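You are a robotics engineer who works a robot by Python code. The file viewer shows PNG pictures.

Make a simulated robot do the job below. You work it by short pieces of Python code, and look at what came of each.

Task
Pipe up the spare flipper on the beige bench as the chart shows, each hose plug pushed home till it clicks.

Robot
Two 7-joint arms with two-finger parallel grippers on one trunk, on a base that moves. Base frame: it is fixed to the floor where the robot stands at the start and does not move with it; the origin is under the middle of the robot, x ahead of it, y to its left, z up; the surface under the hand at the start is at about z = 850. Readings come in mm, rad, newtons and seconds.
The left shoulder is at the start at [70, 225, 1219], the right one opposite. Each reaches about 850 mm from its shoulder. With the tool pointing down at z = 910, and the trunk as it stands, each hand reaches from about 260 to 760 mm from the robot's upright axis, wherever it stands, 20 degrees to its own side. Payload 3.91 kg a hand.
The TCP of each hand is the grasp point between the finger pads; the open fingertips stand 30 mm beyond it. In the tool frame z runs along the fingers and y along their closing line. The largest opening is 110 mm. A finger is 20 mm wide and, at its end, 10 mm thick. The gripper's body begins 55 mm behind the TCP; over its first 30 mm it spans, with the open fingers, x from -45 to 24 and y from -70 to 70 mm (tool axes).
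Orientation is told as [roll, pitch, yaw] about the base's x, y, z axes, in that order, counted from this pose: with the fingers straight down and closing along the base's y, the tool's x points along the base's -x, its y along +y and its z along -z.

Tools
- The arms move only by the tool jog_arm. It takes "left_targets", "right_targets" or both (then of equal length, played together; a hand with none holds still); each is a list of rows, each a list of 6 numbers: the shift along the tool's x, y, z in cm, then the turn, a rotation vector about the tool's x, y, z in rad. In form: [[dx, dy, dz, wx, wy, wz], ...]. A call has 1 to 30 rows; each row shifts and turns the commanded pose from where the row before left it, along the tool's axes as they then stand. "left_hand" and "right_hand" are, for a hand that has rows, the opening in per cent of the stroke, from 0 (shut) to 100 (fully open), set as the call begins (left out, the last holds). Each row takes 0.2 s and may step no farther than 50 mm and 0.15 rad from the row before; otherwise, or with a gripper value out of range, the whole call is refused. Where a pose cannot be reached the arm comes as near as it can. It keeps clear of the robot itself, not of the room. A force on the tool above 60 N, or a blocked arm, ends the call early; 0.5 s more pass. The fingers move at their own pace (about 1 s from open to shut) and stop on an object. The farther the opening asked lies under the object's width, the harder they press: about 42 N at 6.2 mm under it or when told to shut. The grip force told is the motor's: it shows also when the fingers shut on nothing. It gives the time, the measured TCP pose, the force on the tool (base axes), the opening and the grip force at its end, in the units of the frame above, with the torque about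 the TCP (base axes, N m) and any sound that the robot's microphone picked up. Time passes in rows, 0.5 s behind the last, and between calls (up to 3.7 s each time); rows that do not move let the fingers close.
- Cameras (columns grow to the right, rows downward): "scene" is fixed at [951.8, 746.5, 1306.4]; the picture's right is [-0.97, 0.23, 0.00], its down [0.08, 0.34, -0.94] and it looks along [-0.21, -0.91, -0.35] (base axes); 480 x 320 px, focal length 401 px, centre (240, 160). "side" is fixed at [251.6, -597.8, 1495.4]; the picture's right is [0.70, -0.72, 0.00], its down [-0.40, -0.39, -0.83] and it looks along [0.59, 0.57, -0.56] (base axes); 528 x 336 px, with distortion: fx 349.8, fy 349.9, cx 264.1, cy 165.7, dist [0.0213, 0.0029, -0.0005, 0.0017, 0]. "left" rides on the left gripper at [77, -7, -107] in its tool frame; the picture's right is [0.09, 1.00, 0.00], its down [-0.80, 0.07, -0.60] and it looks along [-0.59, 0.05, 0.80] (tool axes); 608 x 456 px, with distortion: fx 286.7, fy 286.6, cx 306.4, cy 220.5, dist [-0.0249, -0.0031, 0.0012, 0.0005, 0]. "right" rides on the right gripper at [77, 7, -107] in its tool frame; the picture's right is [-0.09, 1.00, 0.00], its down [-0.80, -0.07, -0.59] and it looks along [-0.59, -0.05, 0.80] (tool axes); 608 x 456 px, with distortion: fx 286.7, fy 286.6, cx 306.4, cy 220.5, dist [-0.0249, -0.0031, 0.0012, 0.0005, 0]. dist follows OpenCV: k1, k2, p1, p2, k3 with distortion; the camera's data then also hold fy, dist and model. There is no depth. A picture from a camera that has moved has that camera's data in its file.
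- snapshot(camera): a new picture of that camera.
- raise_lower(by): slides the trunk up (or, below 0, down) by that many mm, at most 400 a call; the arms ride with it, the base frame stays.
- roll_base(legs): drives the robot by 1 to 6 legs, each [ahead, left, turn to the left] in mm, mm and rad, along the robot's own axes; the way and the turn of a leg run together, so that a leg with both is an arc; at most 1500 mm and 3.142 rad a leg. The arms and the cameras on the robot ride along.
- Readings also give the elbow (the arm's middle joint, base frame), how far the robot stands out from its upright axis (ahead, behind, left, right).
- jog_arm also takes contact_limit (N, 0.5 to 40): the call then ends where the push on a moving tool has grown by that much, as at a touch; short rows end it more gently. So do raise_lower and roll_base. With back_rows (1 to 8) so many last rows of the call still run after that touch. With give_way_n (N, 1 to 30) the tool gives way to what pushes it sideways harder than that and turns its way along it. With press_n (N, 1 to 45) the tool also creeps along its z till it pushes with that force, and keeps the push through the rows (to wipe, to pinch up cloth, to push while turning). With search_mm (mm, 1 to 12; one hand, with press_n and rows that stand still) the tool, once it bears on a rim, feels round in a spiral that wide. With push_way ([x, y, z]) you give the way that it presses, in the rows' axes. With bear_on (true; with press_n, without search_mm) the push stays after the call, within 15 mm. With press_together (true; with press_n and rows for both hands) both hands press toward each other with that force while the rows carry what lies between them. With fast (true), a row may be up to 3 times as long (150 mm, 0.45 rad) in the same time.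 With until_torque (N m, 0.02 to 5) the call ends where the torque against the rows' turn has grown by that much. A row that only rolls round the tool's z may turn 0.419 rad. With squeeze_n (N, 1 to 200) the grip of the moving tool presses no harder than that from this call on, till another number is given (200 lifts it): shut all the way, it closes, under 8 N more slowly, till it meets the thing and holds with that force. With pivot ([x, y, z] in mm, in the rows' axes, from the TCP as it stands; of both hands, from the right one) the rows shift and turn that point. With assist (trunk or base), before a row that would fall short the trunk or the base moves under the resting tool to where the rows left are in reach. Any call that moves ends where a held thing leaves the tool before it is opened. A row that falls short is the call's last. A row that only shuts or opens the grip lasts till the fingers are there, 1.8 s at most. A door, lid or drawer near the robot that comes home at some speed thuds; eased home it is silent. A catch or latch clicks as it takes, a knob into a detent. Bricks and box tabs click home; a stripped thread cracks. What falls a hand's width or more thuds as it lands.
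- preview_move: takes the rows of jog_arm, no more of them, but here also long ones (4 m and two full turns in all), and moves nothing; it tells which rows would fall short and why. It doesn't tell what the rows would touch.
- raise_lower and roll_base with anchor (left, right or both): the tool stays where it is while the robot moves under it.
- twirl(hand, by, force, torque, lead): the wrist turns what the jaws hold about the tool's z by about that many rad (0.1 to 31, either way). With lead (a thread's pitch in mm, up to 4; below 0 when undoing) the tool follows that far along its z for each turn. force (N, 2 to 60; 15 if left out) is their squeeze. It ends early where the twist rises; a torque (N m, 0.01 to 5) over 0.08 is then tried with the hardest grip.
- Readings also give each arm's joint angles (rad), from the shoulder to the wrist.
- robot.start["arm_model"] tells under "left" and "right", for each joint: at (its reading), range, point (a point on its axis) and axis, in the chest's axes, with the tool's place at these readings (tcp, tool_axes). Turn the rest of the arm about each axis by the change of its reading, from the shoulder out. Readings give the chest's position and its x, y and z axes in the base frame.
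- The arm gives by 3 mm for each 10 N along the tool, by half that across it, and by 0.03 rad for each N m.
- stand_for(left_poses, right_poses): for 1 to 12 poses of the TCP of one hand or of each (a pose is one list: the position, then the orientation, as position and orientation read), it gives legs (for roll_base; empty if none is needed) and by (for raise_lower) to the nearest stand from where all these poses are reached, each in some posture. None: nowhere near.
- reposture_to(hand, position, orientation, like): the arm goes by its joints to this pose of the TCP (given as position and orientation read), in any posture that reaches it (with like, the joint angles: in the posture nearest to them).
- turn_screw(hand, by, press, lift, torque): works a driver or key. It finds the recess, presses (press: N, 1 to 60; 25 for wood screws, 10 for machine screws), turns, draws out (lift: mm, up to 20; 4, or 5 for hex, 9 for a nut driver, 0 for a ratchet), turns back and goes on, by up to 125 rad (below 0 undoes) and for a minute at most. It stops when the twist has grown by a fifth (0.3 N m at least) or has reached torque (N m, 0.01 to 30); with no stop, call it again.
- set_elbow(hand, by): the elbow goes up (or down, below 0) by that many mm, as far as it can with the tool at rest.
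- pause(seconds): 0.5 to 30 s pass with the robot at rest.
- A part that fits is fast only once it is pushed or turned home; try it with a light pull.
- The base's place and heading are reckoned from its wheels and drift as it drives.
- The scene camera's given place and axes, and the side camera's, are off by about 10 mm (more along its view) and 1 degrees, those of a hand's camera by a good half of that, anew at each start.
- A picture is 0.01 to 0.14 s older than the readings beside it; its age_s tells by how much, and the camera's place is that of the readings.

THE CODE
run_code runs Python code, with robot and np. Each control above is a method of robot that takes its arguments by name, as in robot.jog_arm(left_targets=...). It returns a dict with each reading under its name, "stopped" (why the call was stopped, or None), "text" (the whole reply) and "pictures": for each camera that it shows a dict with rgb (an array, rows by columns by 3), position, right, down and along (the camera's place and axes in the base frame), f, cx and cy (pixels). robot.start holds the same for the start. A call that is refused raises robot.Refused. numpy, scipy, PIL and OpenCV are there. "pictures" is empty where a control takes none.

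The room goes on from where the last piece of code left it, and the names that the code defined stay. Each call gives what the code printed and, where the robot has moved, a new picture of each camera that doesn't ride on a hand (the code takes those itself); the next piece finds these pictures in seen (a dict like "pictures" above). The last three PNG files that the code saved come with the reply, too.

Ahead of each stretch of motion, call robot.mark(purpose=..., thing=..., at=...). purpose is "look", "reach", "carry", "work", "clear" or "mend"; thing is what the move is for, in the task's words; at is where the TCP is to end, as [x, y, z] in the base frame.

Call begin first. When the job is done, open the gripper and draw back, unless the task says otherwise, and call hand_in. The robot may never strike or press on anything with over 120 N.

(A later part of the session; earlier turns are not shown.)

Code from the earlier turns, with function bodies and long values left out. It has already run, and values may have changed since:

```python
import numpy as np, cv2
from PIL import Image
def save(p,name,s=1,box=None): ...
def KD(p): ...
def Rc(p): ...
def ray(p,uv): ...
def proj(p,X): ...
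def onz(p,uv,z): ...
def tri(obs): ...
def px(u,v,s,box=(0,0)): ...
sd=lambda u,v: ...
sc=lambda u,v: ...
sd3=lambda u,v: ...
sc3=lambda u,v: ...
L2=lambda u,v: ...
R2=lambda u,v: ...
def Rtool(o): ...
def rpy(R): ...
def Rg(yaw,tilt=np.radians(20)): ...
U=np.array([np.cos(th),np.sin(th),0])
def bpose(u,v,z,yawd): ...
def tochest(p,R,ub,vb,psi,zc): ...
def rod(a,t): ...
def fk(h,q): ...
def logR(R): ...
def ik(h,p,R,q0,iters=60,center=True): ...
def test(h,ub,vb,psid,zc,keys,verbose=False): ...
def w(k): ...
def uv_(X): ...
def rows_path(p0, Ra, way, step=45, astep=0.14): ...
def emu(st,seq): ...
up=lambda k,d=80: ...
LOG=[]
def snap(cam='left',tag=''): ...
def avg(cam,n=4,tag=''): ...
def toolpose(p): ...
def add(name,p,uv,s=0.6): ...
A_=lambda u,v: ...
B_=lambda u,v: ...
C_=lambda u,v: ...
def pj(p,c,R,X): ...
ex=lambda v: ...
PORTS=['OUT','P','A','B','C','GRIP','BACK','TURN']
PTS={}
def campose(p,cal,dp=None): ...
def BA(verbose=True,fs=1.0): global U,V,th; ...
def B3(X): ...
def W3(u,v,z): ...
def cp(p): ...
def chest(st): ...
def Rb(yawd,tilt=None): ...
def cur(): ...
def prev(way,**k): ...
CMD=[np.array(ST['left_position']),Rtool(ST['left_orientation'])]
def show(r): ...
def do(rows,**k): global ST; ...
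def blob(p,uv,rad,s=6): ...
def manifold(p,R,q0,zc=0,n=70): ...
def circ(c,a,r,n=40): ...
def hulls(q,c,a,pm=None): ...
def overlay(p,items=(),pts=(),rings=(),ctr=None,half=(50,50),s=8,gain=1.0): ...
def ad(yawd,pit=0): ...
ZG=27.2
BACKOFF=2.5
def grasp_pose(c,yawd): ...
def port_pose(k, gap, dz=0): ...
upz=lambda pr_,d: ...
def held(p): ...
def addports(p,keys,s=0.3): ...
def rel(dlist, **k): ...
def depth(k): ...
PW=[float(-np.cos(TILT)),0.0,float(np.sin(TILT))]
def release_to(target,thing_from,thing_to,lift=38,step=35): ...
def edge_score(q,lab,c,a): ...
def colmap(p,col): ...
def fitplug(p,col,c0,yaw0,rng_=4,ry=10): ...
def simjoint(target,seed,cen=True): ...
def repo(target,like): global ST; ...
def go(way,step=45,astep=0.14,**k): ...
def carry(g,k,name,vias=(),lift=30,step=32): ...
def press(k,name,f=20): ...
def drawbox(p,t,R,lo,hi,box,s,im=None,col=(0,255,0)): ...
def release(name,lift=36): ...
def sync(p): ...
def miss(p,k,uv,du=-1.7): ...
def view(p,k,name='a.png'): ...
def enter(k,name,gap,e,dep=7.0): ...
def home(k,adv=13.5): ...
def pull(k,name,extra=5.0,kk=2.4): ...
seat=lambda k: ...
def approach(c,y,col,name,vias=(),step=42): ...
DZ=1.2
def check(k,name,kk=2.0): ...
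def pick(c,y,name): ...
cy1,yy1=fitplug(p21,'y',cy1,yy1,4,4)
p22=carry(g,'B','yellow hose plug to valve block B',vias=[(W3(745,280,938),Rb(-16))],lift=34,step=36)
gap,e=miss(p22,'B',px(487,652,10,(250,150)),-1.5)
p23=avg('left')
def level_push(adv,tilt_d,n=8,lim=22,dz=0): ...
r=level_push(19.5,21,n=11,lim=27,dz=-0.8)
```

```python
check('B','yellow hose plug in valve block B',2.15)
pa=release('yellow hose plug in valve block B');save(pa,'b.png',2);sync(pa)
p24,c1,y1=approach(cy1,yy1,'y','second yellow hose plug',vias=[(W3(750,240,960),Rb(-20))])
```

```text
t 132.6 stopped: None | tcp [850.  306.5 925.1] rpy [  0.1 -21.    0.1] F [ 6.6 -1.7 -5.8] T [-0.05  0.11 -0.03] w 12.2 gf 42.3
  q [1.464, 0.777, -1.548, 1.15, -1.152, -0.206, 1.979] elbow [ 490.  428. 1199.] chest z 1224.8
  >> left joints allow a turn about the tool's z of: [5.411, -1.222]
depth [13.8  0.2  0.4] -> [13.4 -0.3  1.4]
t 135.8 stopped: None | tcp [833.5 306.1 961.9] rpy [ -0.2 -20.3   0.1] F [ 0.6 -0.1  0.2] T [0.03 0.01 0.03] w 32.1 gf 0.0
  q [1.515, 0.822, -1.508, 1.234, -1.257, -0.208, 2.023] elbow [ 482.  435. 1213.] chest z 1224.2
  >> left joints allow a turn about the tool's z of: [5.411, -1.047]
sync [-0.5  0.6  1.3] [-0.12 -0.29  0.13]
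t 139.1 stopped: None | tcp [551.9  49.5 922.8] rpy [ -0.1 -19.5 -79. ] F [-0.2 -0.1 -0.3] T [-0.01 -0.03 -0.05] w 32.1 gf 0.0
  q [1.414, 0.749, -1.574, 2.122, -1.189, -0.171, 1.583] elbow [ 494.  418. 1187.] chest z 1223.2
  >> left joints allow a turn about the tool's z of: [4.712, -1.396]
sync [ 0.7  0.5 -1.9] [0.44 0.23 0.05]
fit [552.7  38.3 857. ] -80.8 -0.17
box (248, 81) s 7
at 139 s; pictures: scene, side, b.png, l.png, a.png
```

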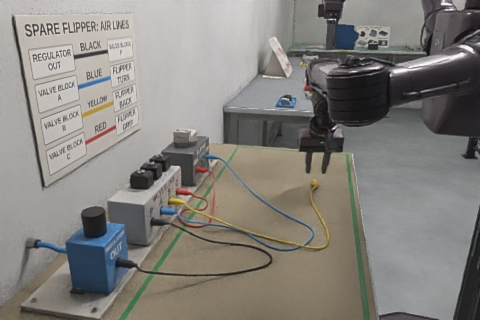

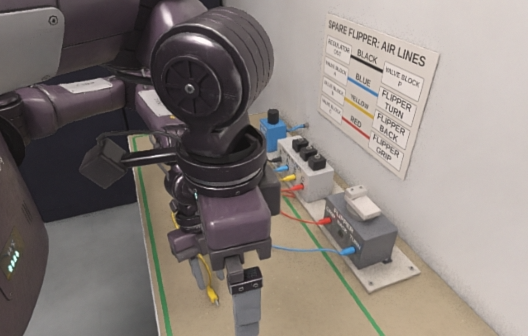

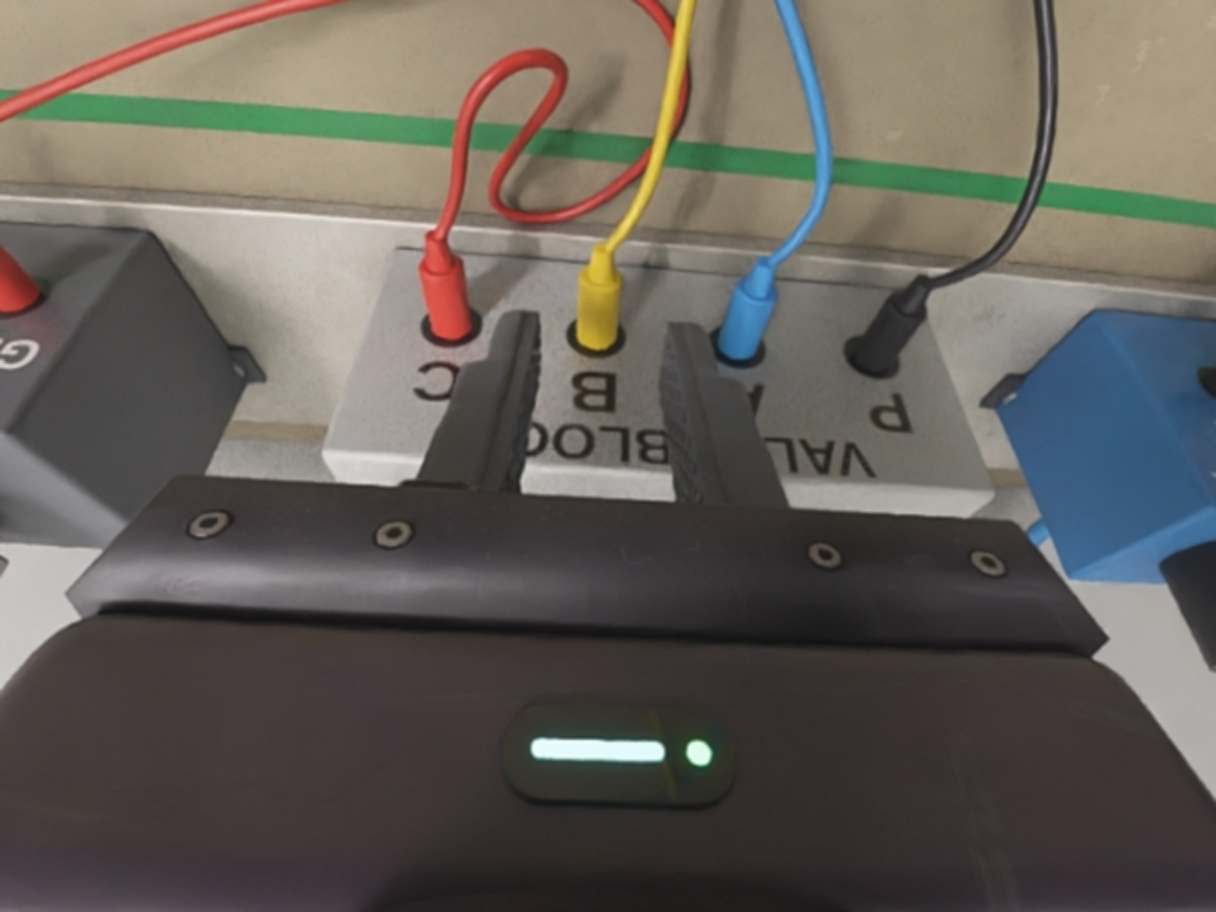

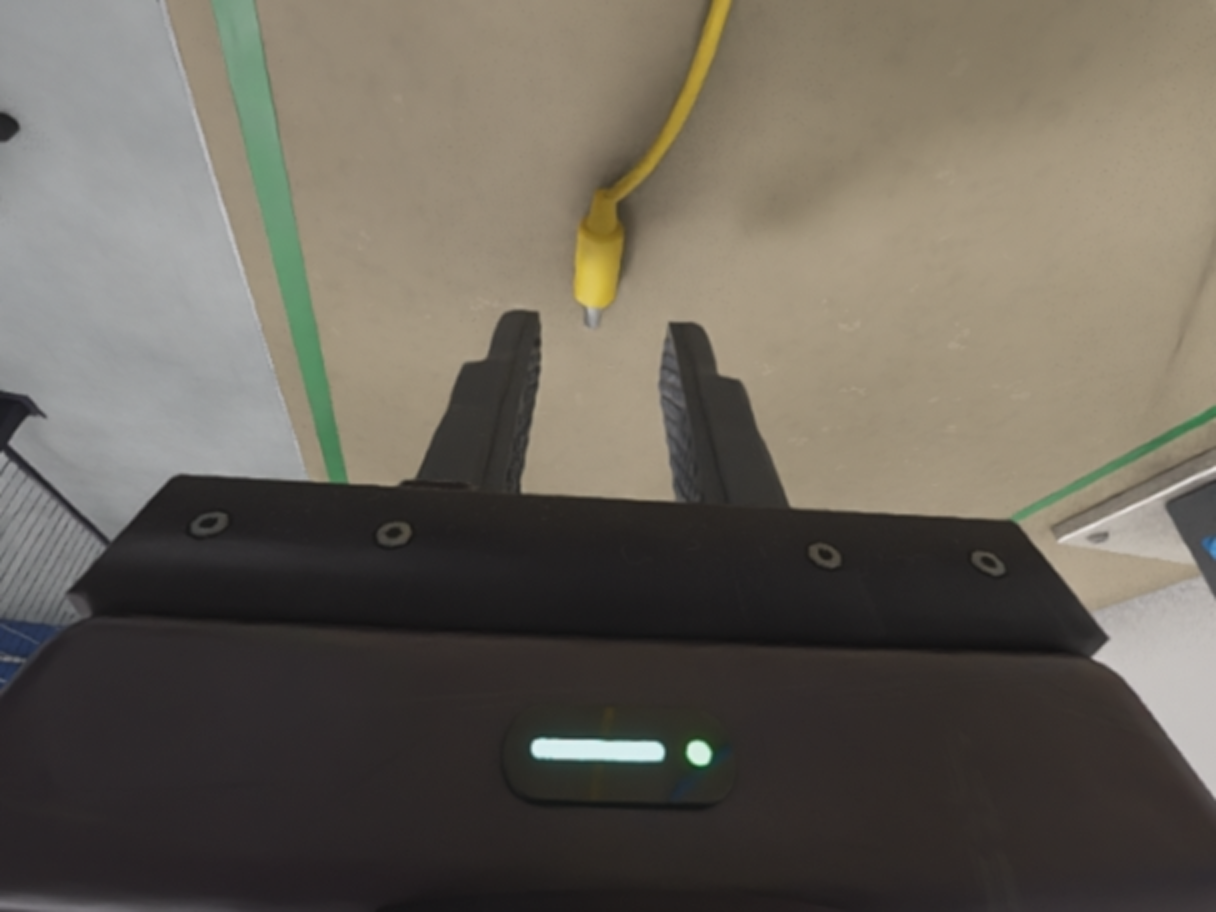

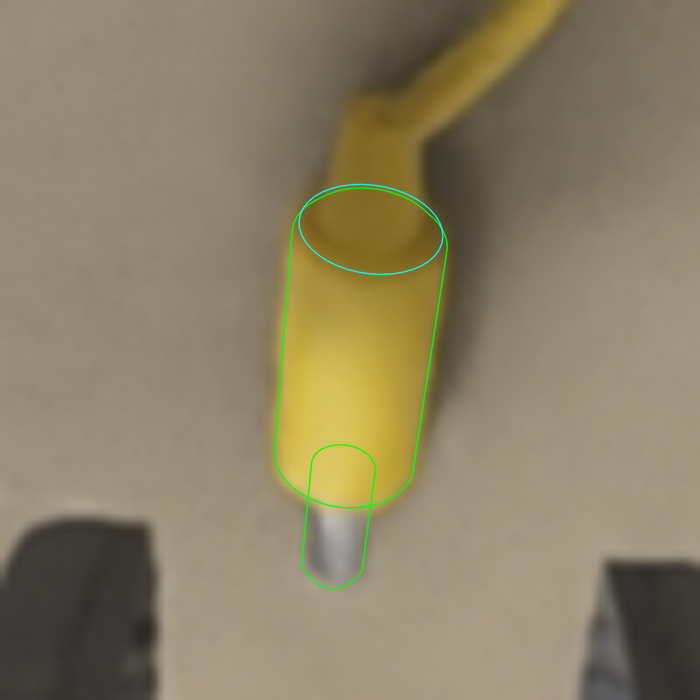

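```python
g=pick(c1,y1,'second yellow hose plug')
t=port_pose('BACK',6.5,DZ)
robot.mark(purpose='carry',thing='yellow hose plug to flipper BACK',at=list(map(float,t[0])))
go([upz(g,36),port_pose('BACK',70,DZ+20),port_pose('BACK',32,DZ+12),port_pose('BACK',16,DZ+1.5),t],step=34)
p25=avg('left');view(p25,'BACK')
```

```text
t 140.3 stopped: None | tcp [550.   50.4 883.7] rpy [  0.1 -20.2 -81. ] F [-0.5 -0.2 -0.6] T [0.   0.02 0.  ] w 32.1 gf 0.0
  q [1.328, 0.757, -1.623, 2.08, -1.096, -0.243, 1.459] elbow [ 489.  426. 1165.] chest z 1223.2
  >> left joints allow a turn about the tool's z of: [4.712, -1.571]
z 883.7
t 141.2 stopped: None | tcp [550.9  50.1 883.2] rpy [  0.  -20.2 -81. ] F [ 0.5 -0.5  0.3] T [ 0.03 -0.02  0.01] w 12.6 gf 41.8
  q [1.326, 0.756, -1.625, 2.077, -1.094, -0.244, 1.457] elbow [ 489.  422. 1166.] chest z 1223.2
  >> left joints allow a turn about the tool's z of: [4.712, -1.571]
t 145.2 stopped: None | tcp [831.4  56.6 927.1] rpy [ -0.3 -20.4   0.2] F [-0.1  0.4 -0.1] T [-0.03  0.03  0.02] w 12.6 gf 42.1
  q [1.536, 0.225, -1.669, 1.009, -1.222, -0.241, 2.412] elbow [ 548.  272. 1212.] chest z 1223.4
  >> left joints allow a turn about the tool's z of: [5.934, -3.665]
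box (250, 150) s 10
at 145 s; pictures: scene, side, a.png, l.png
```

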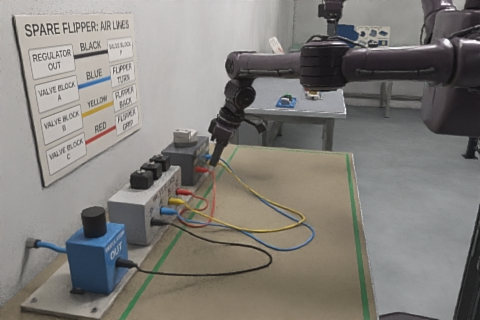

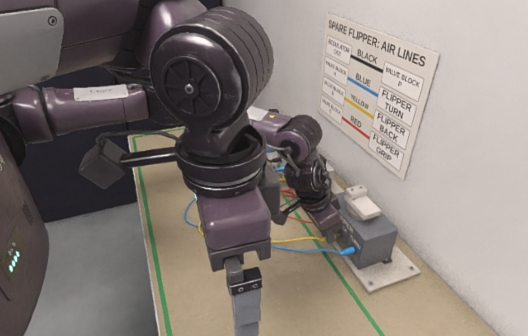

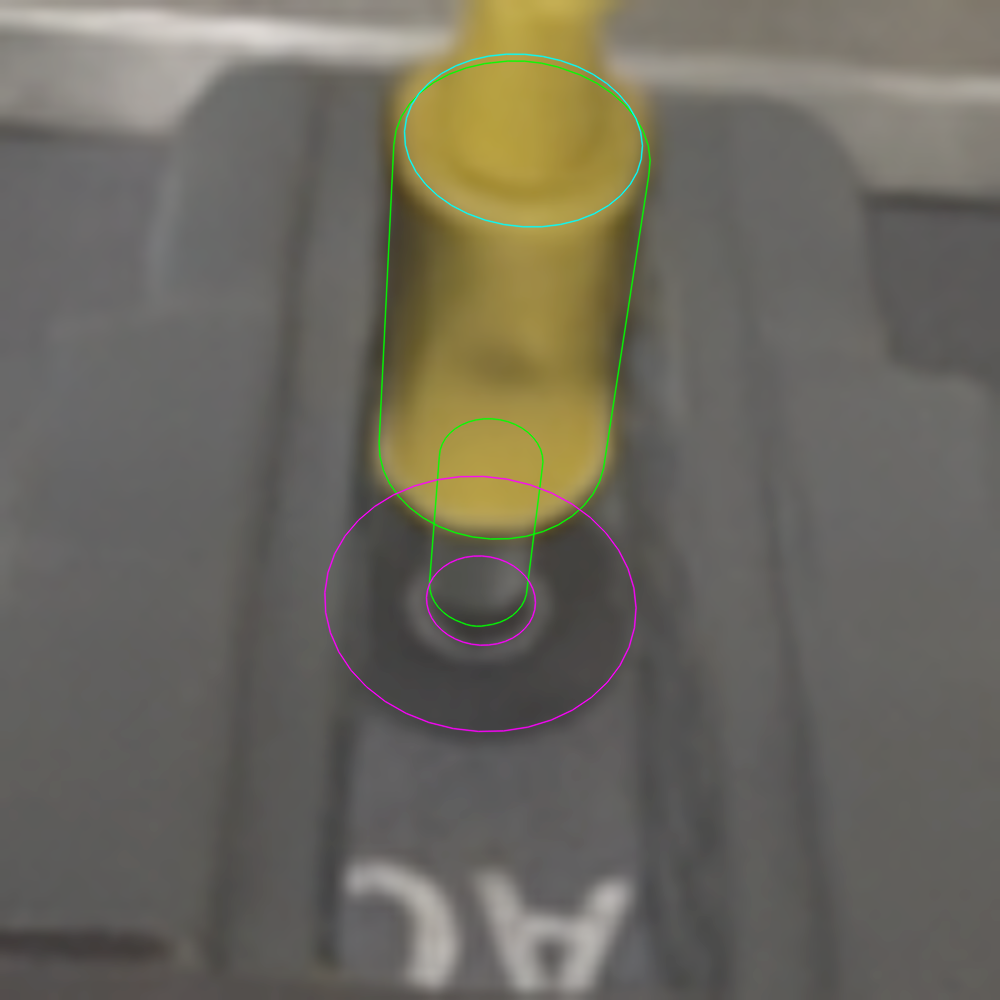

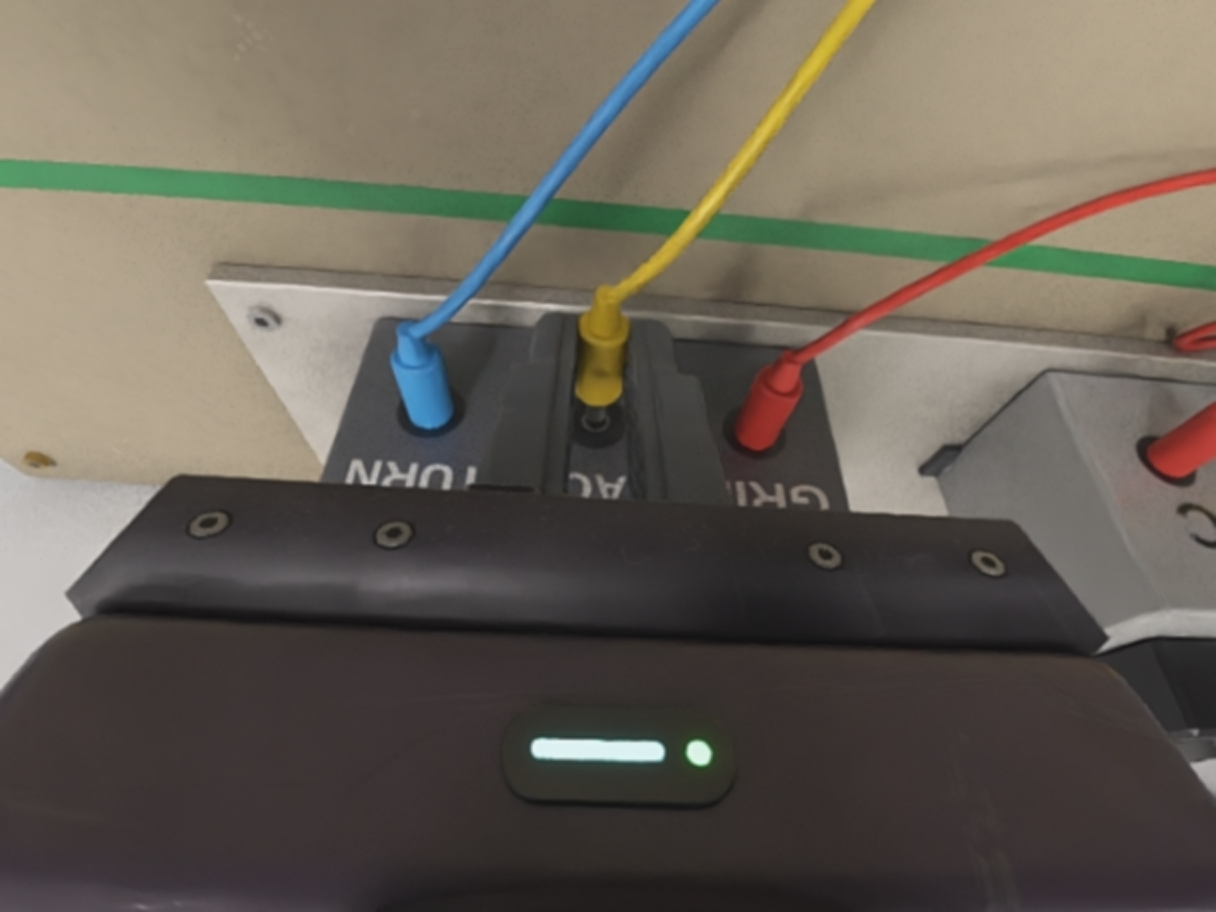

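```python
gap,e=miss(p25,'BACK',px(479,605,10,(250,150)),-1.4);sync(p25)
e[2]+=0.5;print(e)
assert np.abs(e).max()<3
r=enter('BACK','yellow hose plug into flipper BACK',gap+0.5,e)
if not r['stopped']: r=home('BACK',14.5)
```

```text
gap 4.0 miss v,z [ 0.3  -2.43] axis [1.    0.001 0.007]
sync [ 0.9 -0.3  2.4] [-0.34 -0.39  0.07]
[-0.     0.305 -1.935]
t 146.9 stopped: stopped in row 6 (left hand): the force on the tool changed by as much as was asked; the commanded pose now lies on the row's line, as far along as the tool got | tcp [837.4  56.1 926.7] rpy [ -0.1 -20.4   0.3] F [0.7 1.6 2.4] T [ 0.06 -0.1   0.06] w 12.6 gf 41.8
  q [1.534, 0.204, -1.67, 0.963, -1.218, -0.234, 2.391] elbow [ 548.  267. 1209.] chest z 1223.4
  >> left joints allow a turn about the tool's z of: [5.934, -3.665]
  >> stopped in row 6 (left hand): the force on the tool changed by as much as was asked; the commanded pose now lies on the row's line, as far along as the tool got
depth [ 0.3 -0.5  2.7]
at 147 s; pictures: scene, side
```

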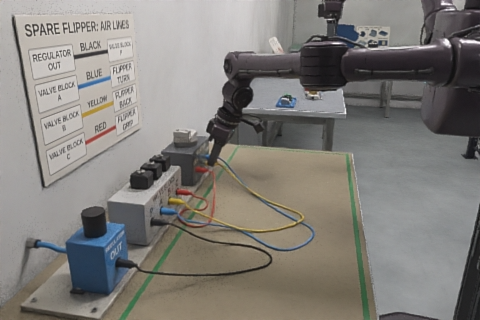

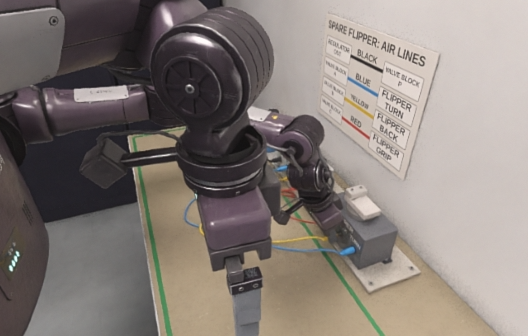

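```python
p26=avg('left');view(p26,'BACK');print(B3(toolpose(p26)[0]),B3(toolpose(p25)[0]))
```

```text
box (250, 150) s 10
[837.516  56.121 926.348] [831.617  56.407 927.847]
at 147 s; pictures: a.png, l.png
```

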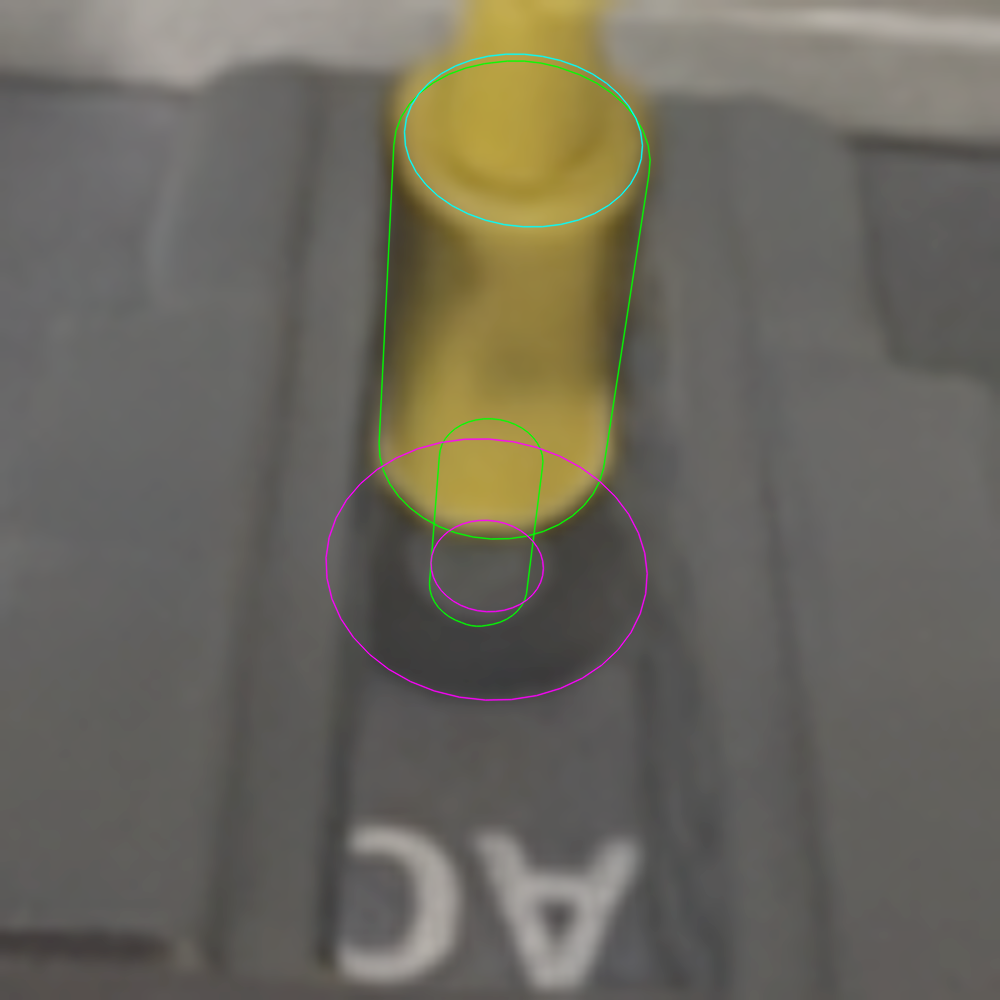

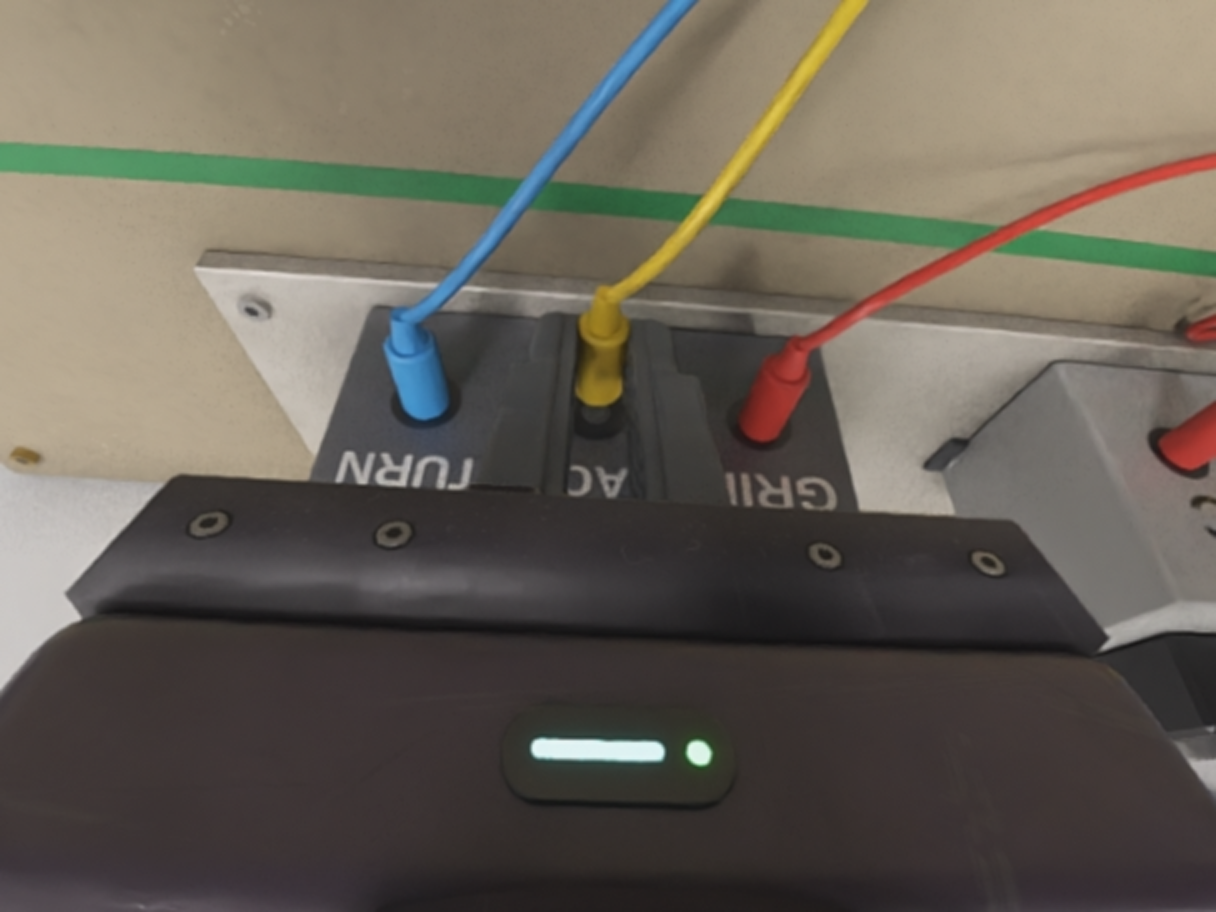

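```python
r=level_push(20,21,n=11,lim=27,dz=0.5);print(depth('BACK'))
```

```text
t 149.4 stopped: None | tcp [849.6  57.5 926.9] rpy [  0.1 -20.1  -0.1] F [-14.5   2.2   3.8] T [0.04 0.2  0.08] w 12.6 gf 42.2
  q [1.531, 0.145, -1.681, 0.829, -1.204, -0.194, 2.32] elbow [ 550.  249. 1207.] chest z 1222.3
  >> left joints allow a turn about the tool's z of: [5.934, -3.491]
  >> heard: snap
[12.5  0.8  2.7]
at 149 s; pictures: scene, side
```

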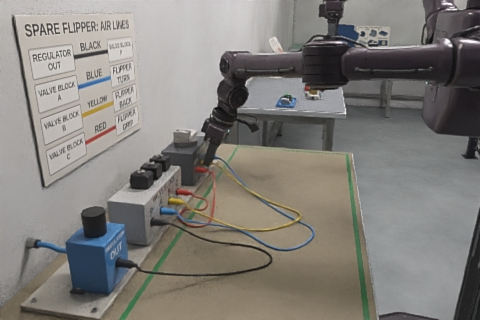

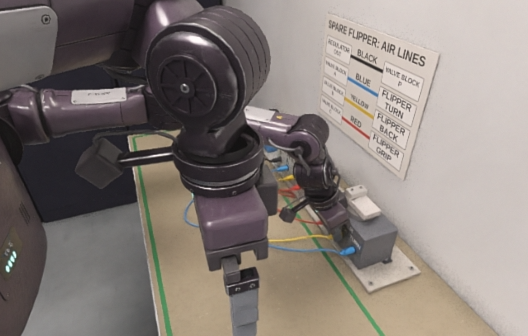

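```python
check('BACK','yellow hose plug in flipper BACK',1.95)
pa=release('yellow hose plug in flipper BACK');sync(pa)
end=(W3(700,250,1060),Rb(-4,np.radians(14)))
robot.mark(purpose='clear',thing='the piped flipper',at=list(map(float,end[0])))
go([(W3(800,85,1000),Rb(0)),end],step=40,left_hand=100)
pe=avg('left');save(pe,'l.png',2)
ims=[overlay(pa,[seat(k)],rings=[PTS[k]],ctr=proj(cp(pa),PTS[k]-15*U)[0],half=(35,35),s=6,gain=1.4)[:420,:420] for k in ('TURN','BACK','GRIP')]
Image.fromarray(np.hstack(ims)).save('a.png')
pc=avg('scene');save(pc,'b.png',3)
```

```text
t 151.1 stopped: None | tcp [848.7  57.1 926.2] rpy [ -0.3 -21.1   0.3] F [4.9 1.4 0.9] T [ 0.02 -0.11  0.03] w 12.6 gf 41.9
  q [1.531, 0.187, -1.67, 0.911, -1.197, -0.232, 2.356] elbow [ 551.  261. 1210.] chest z 1223.5
  >> left joints allow a turn about the tool's z of: [5.934, -3.491]
depth [12.5  0.8  2.7] -> [12.   0.3  2.7]
t 154.1 stopped: None | tcp [830.6  58.1 962.7] rpy [ -0.5 -19.8  -0.2] F [-0.   0.5 -0.4] T [ 0.02  0.03 -0.01] w 31.4 gf 0.0
  q [1.58, 0.239, -1.614, 1.028, -1.304, -0.23, 2.412] elbow [ 549.  278. 1224.] chest z 1223.6
  >> left joints allow a turn about the tool's z of: [5.934, -0.698]
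sync [-2.7  1.5  0.8] [-0.42  0.17 -0.28]
t 156.2 stopped: None | tcp [ 700.6  249.6 1061.9] rpy [  0.2 -13.9  -4.1] F [ 0.1  0.  -0.4] T [-0.02 -0.02 -0.01] w 109.9 gf 0.0
  q [2.206, 0.899, -2.075, 1.85, -1.325, 0.173, 2.489] elbow [ 435.  458. 1334.] chest z 1223.1
  >> left joints allow a turn about the tool's z of: [5.585, -0.524]
box (184, 115) s 6
box (262, 121) s 6
box (339, 126) s 6
at 156 s; pictures: scene, side, l.png, a.png, b.png
```

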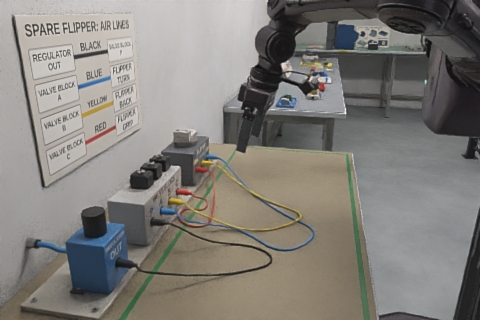

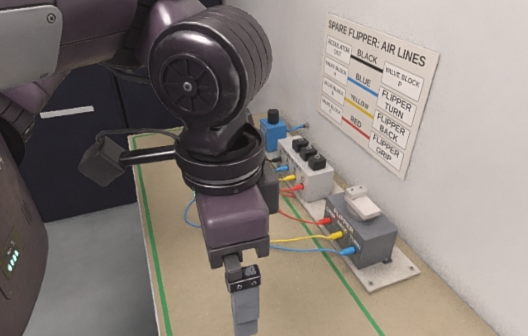

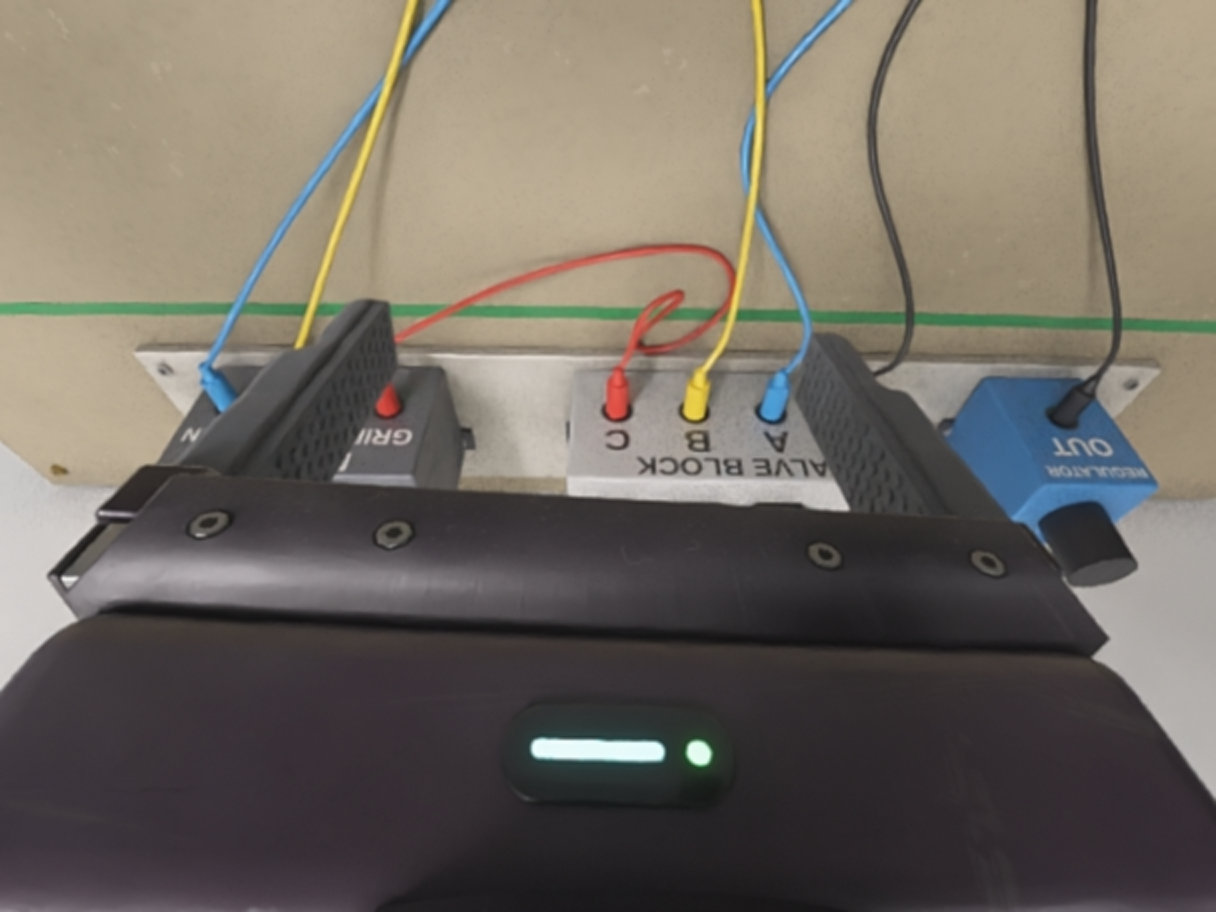

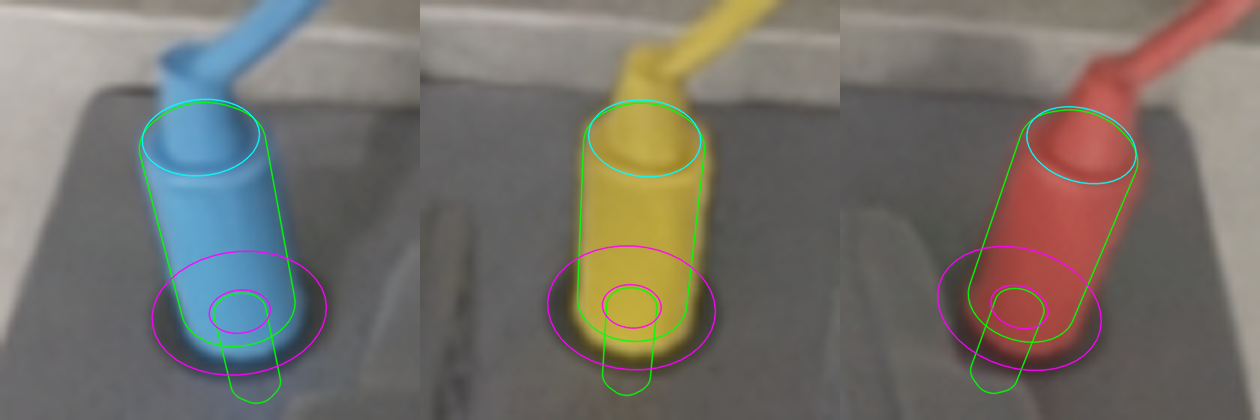

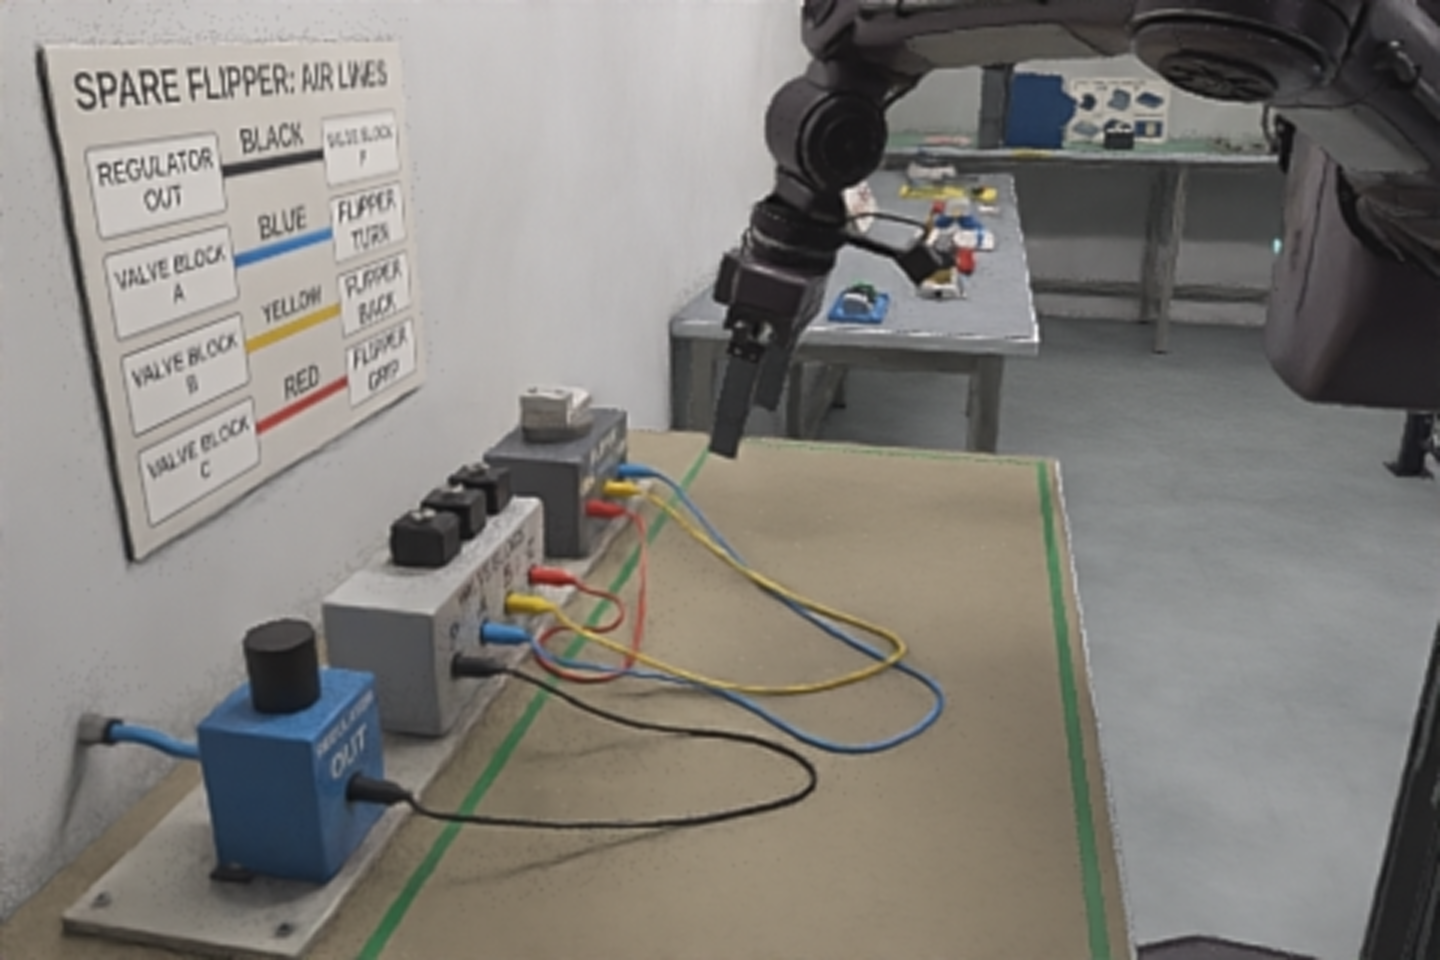

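```python
pb=[p for p in LOG if p['cam']=='left' and abs(B3(p['tcp'])[1]-306)<4 and p['tcp'][2]>950][-1]
ims=[overlay(pb,[seat(k)],rings=[PTS[k]],ctr=proj(cp(pb),PTS[k]-15*U)[0],half=(30,35),s=6,gain=1.5)[:420,:360] for k in ('C','B','A','P')]
Image.fromarray(np.hstack(ims)).save('a.png')
Image.fromarray(overlay(pc,[seat(k) for k in PORTS],ctr=(165,215),half=(65,70),s=8,gain=1.3)).save('b.png')
```

```text
box (193, 111) s 6
box (270, 117) s 6
box (344, 123) s 6
box (415, 129) s 6
box (100, 145) s 8
at 156 s; pictures: a.png, b.png
```

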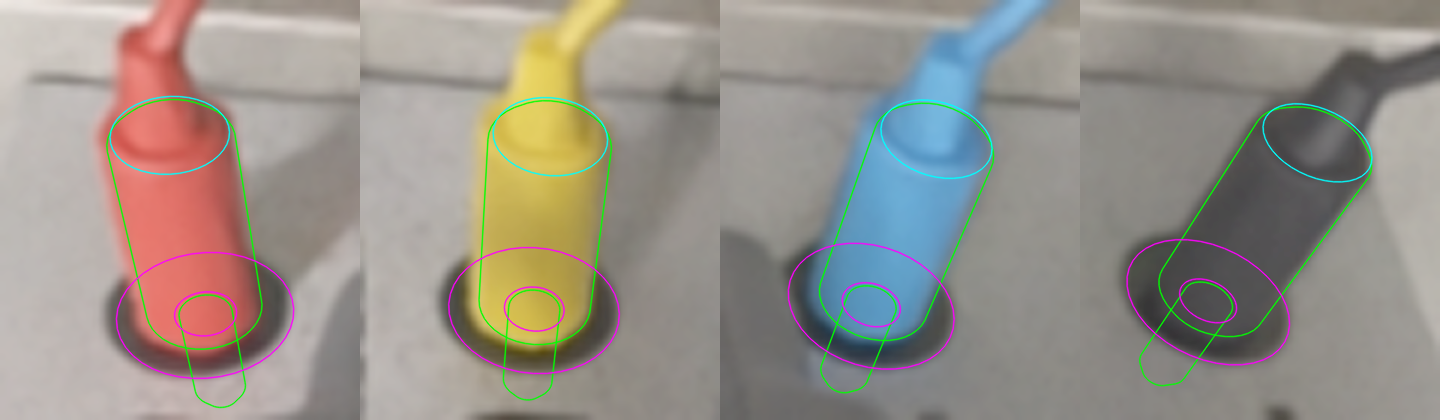

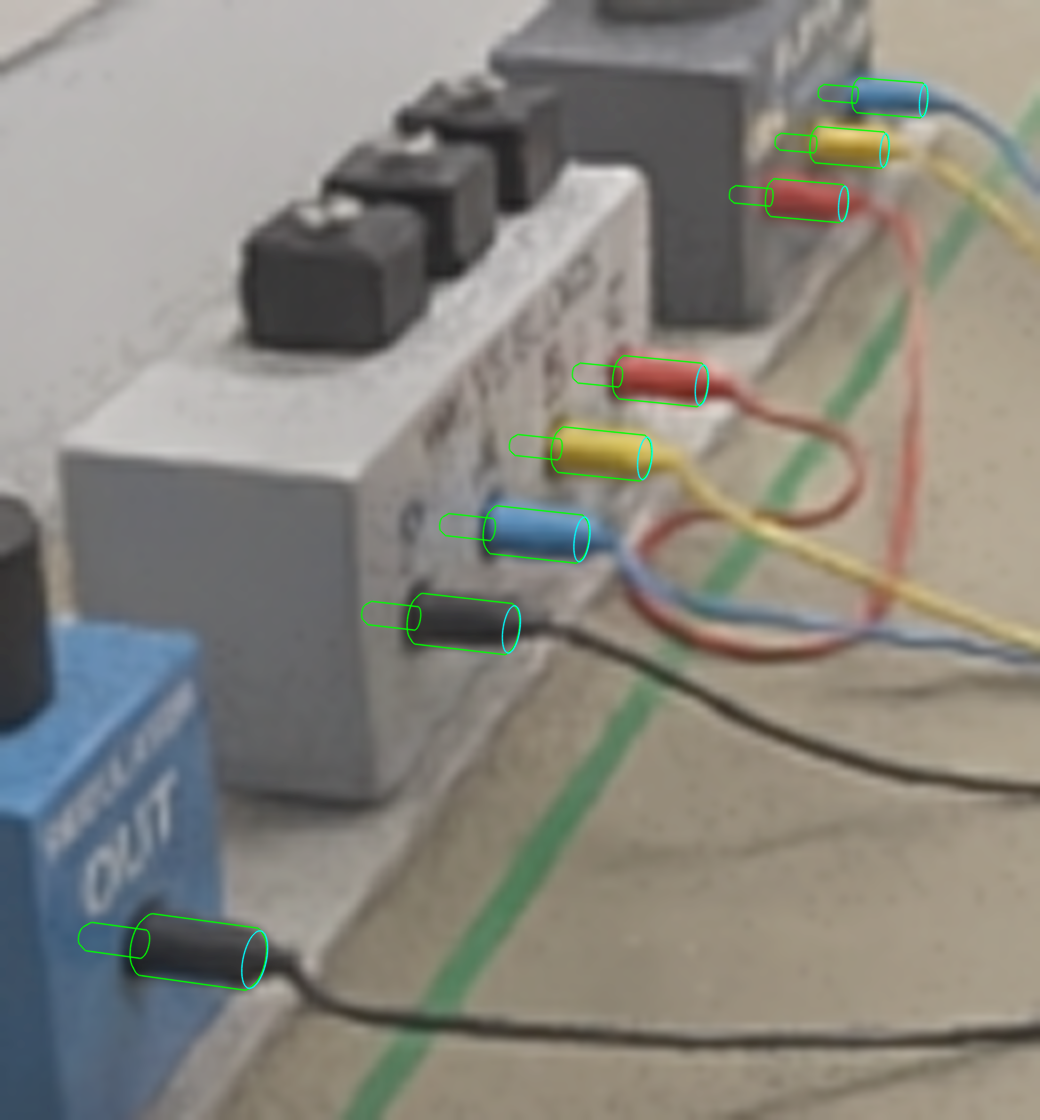

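Request:
hand_in()

```text
Handed in.
```

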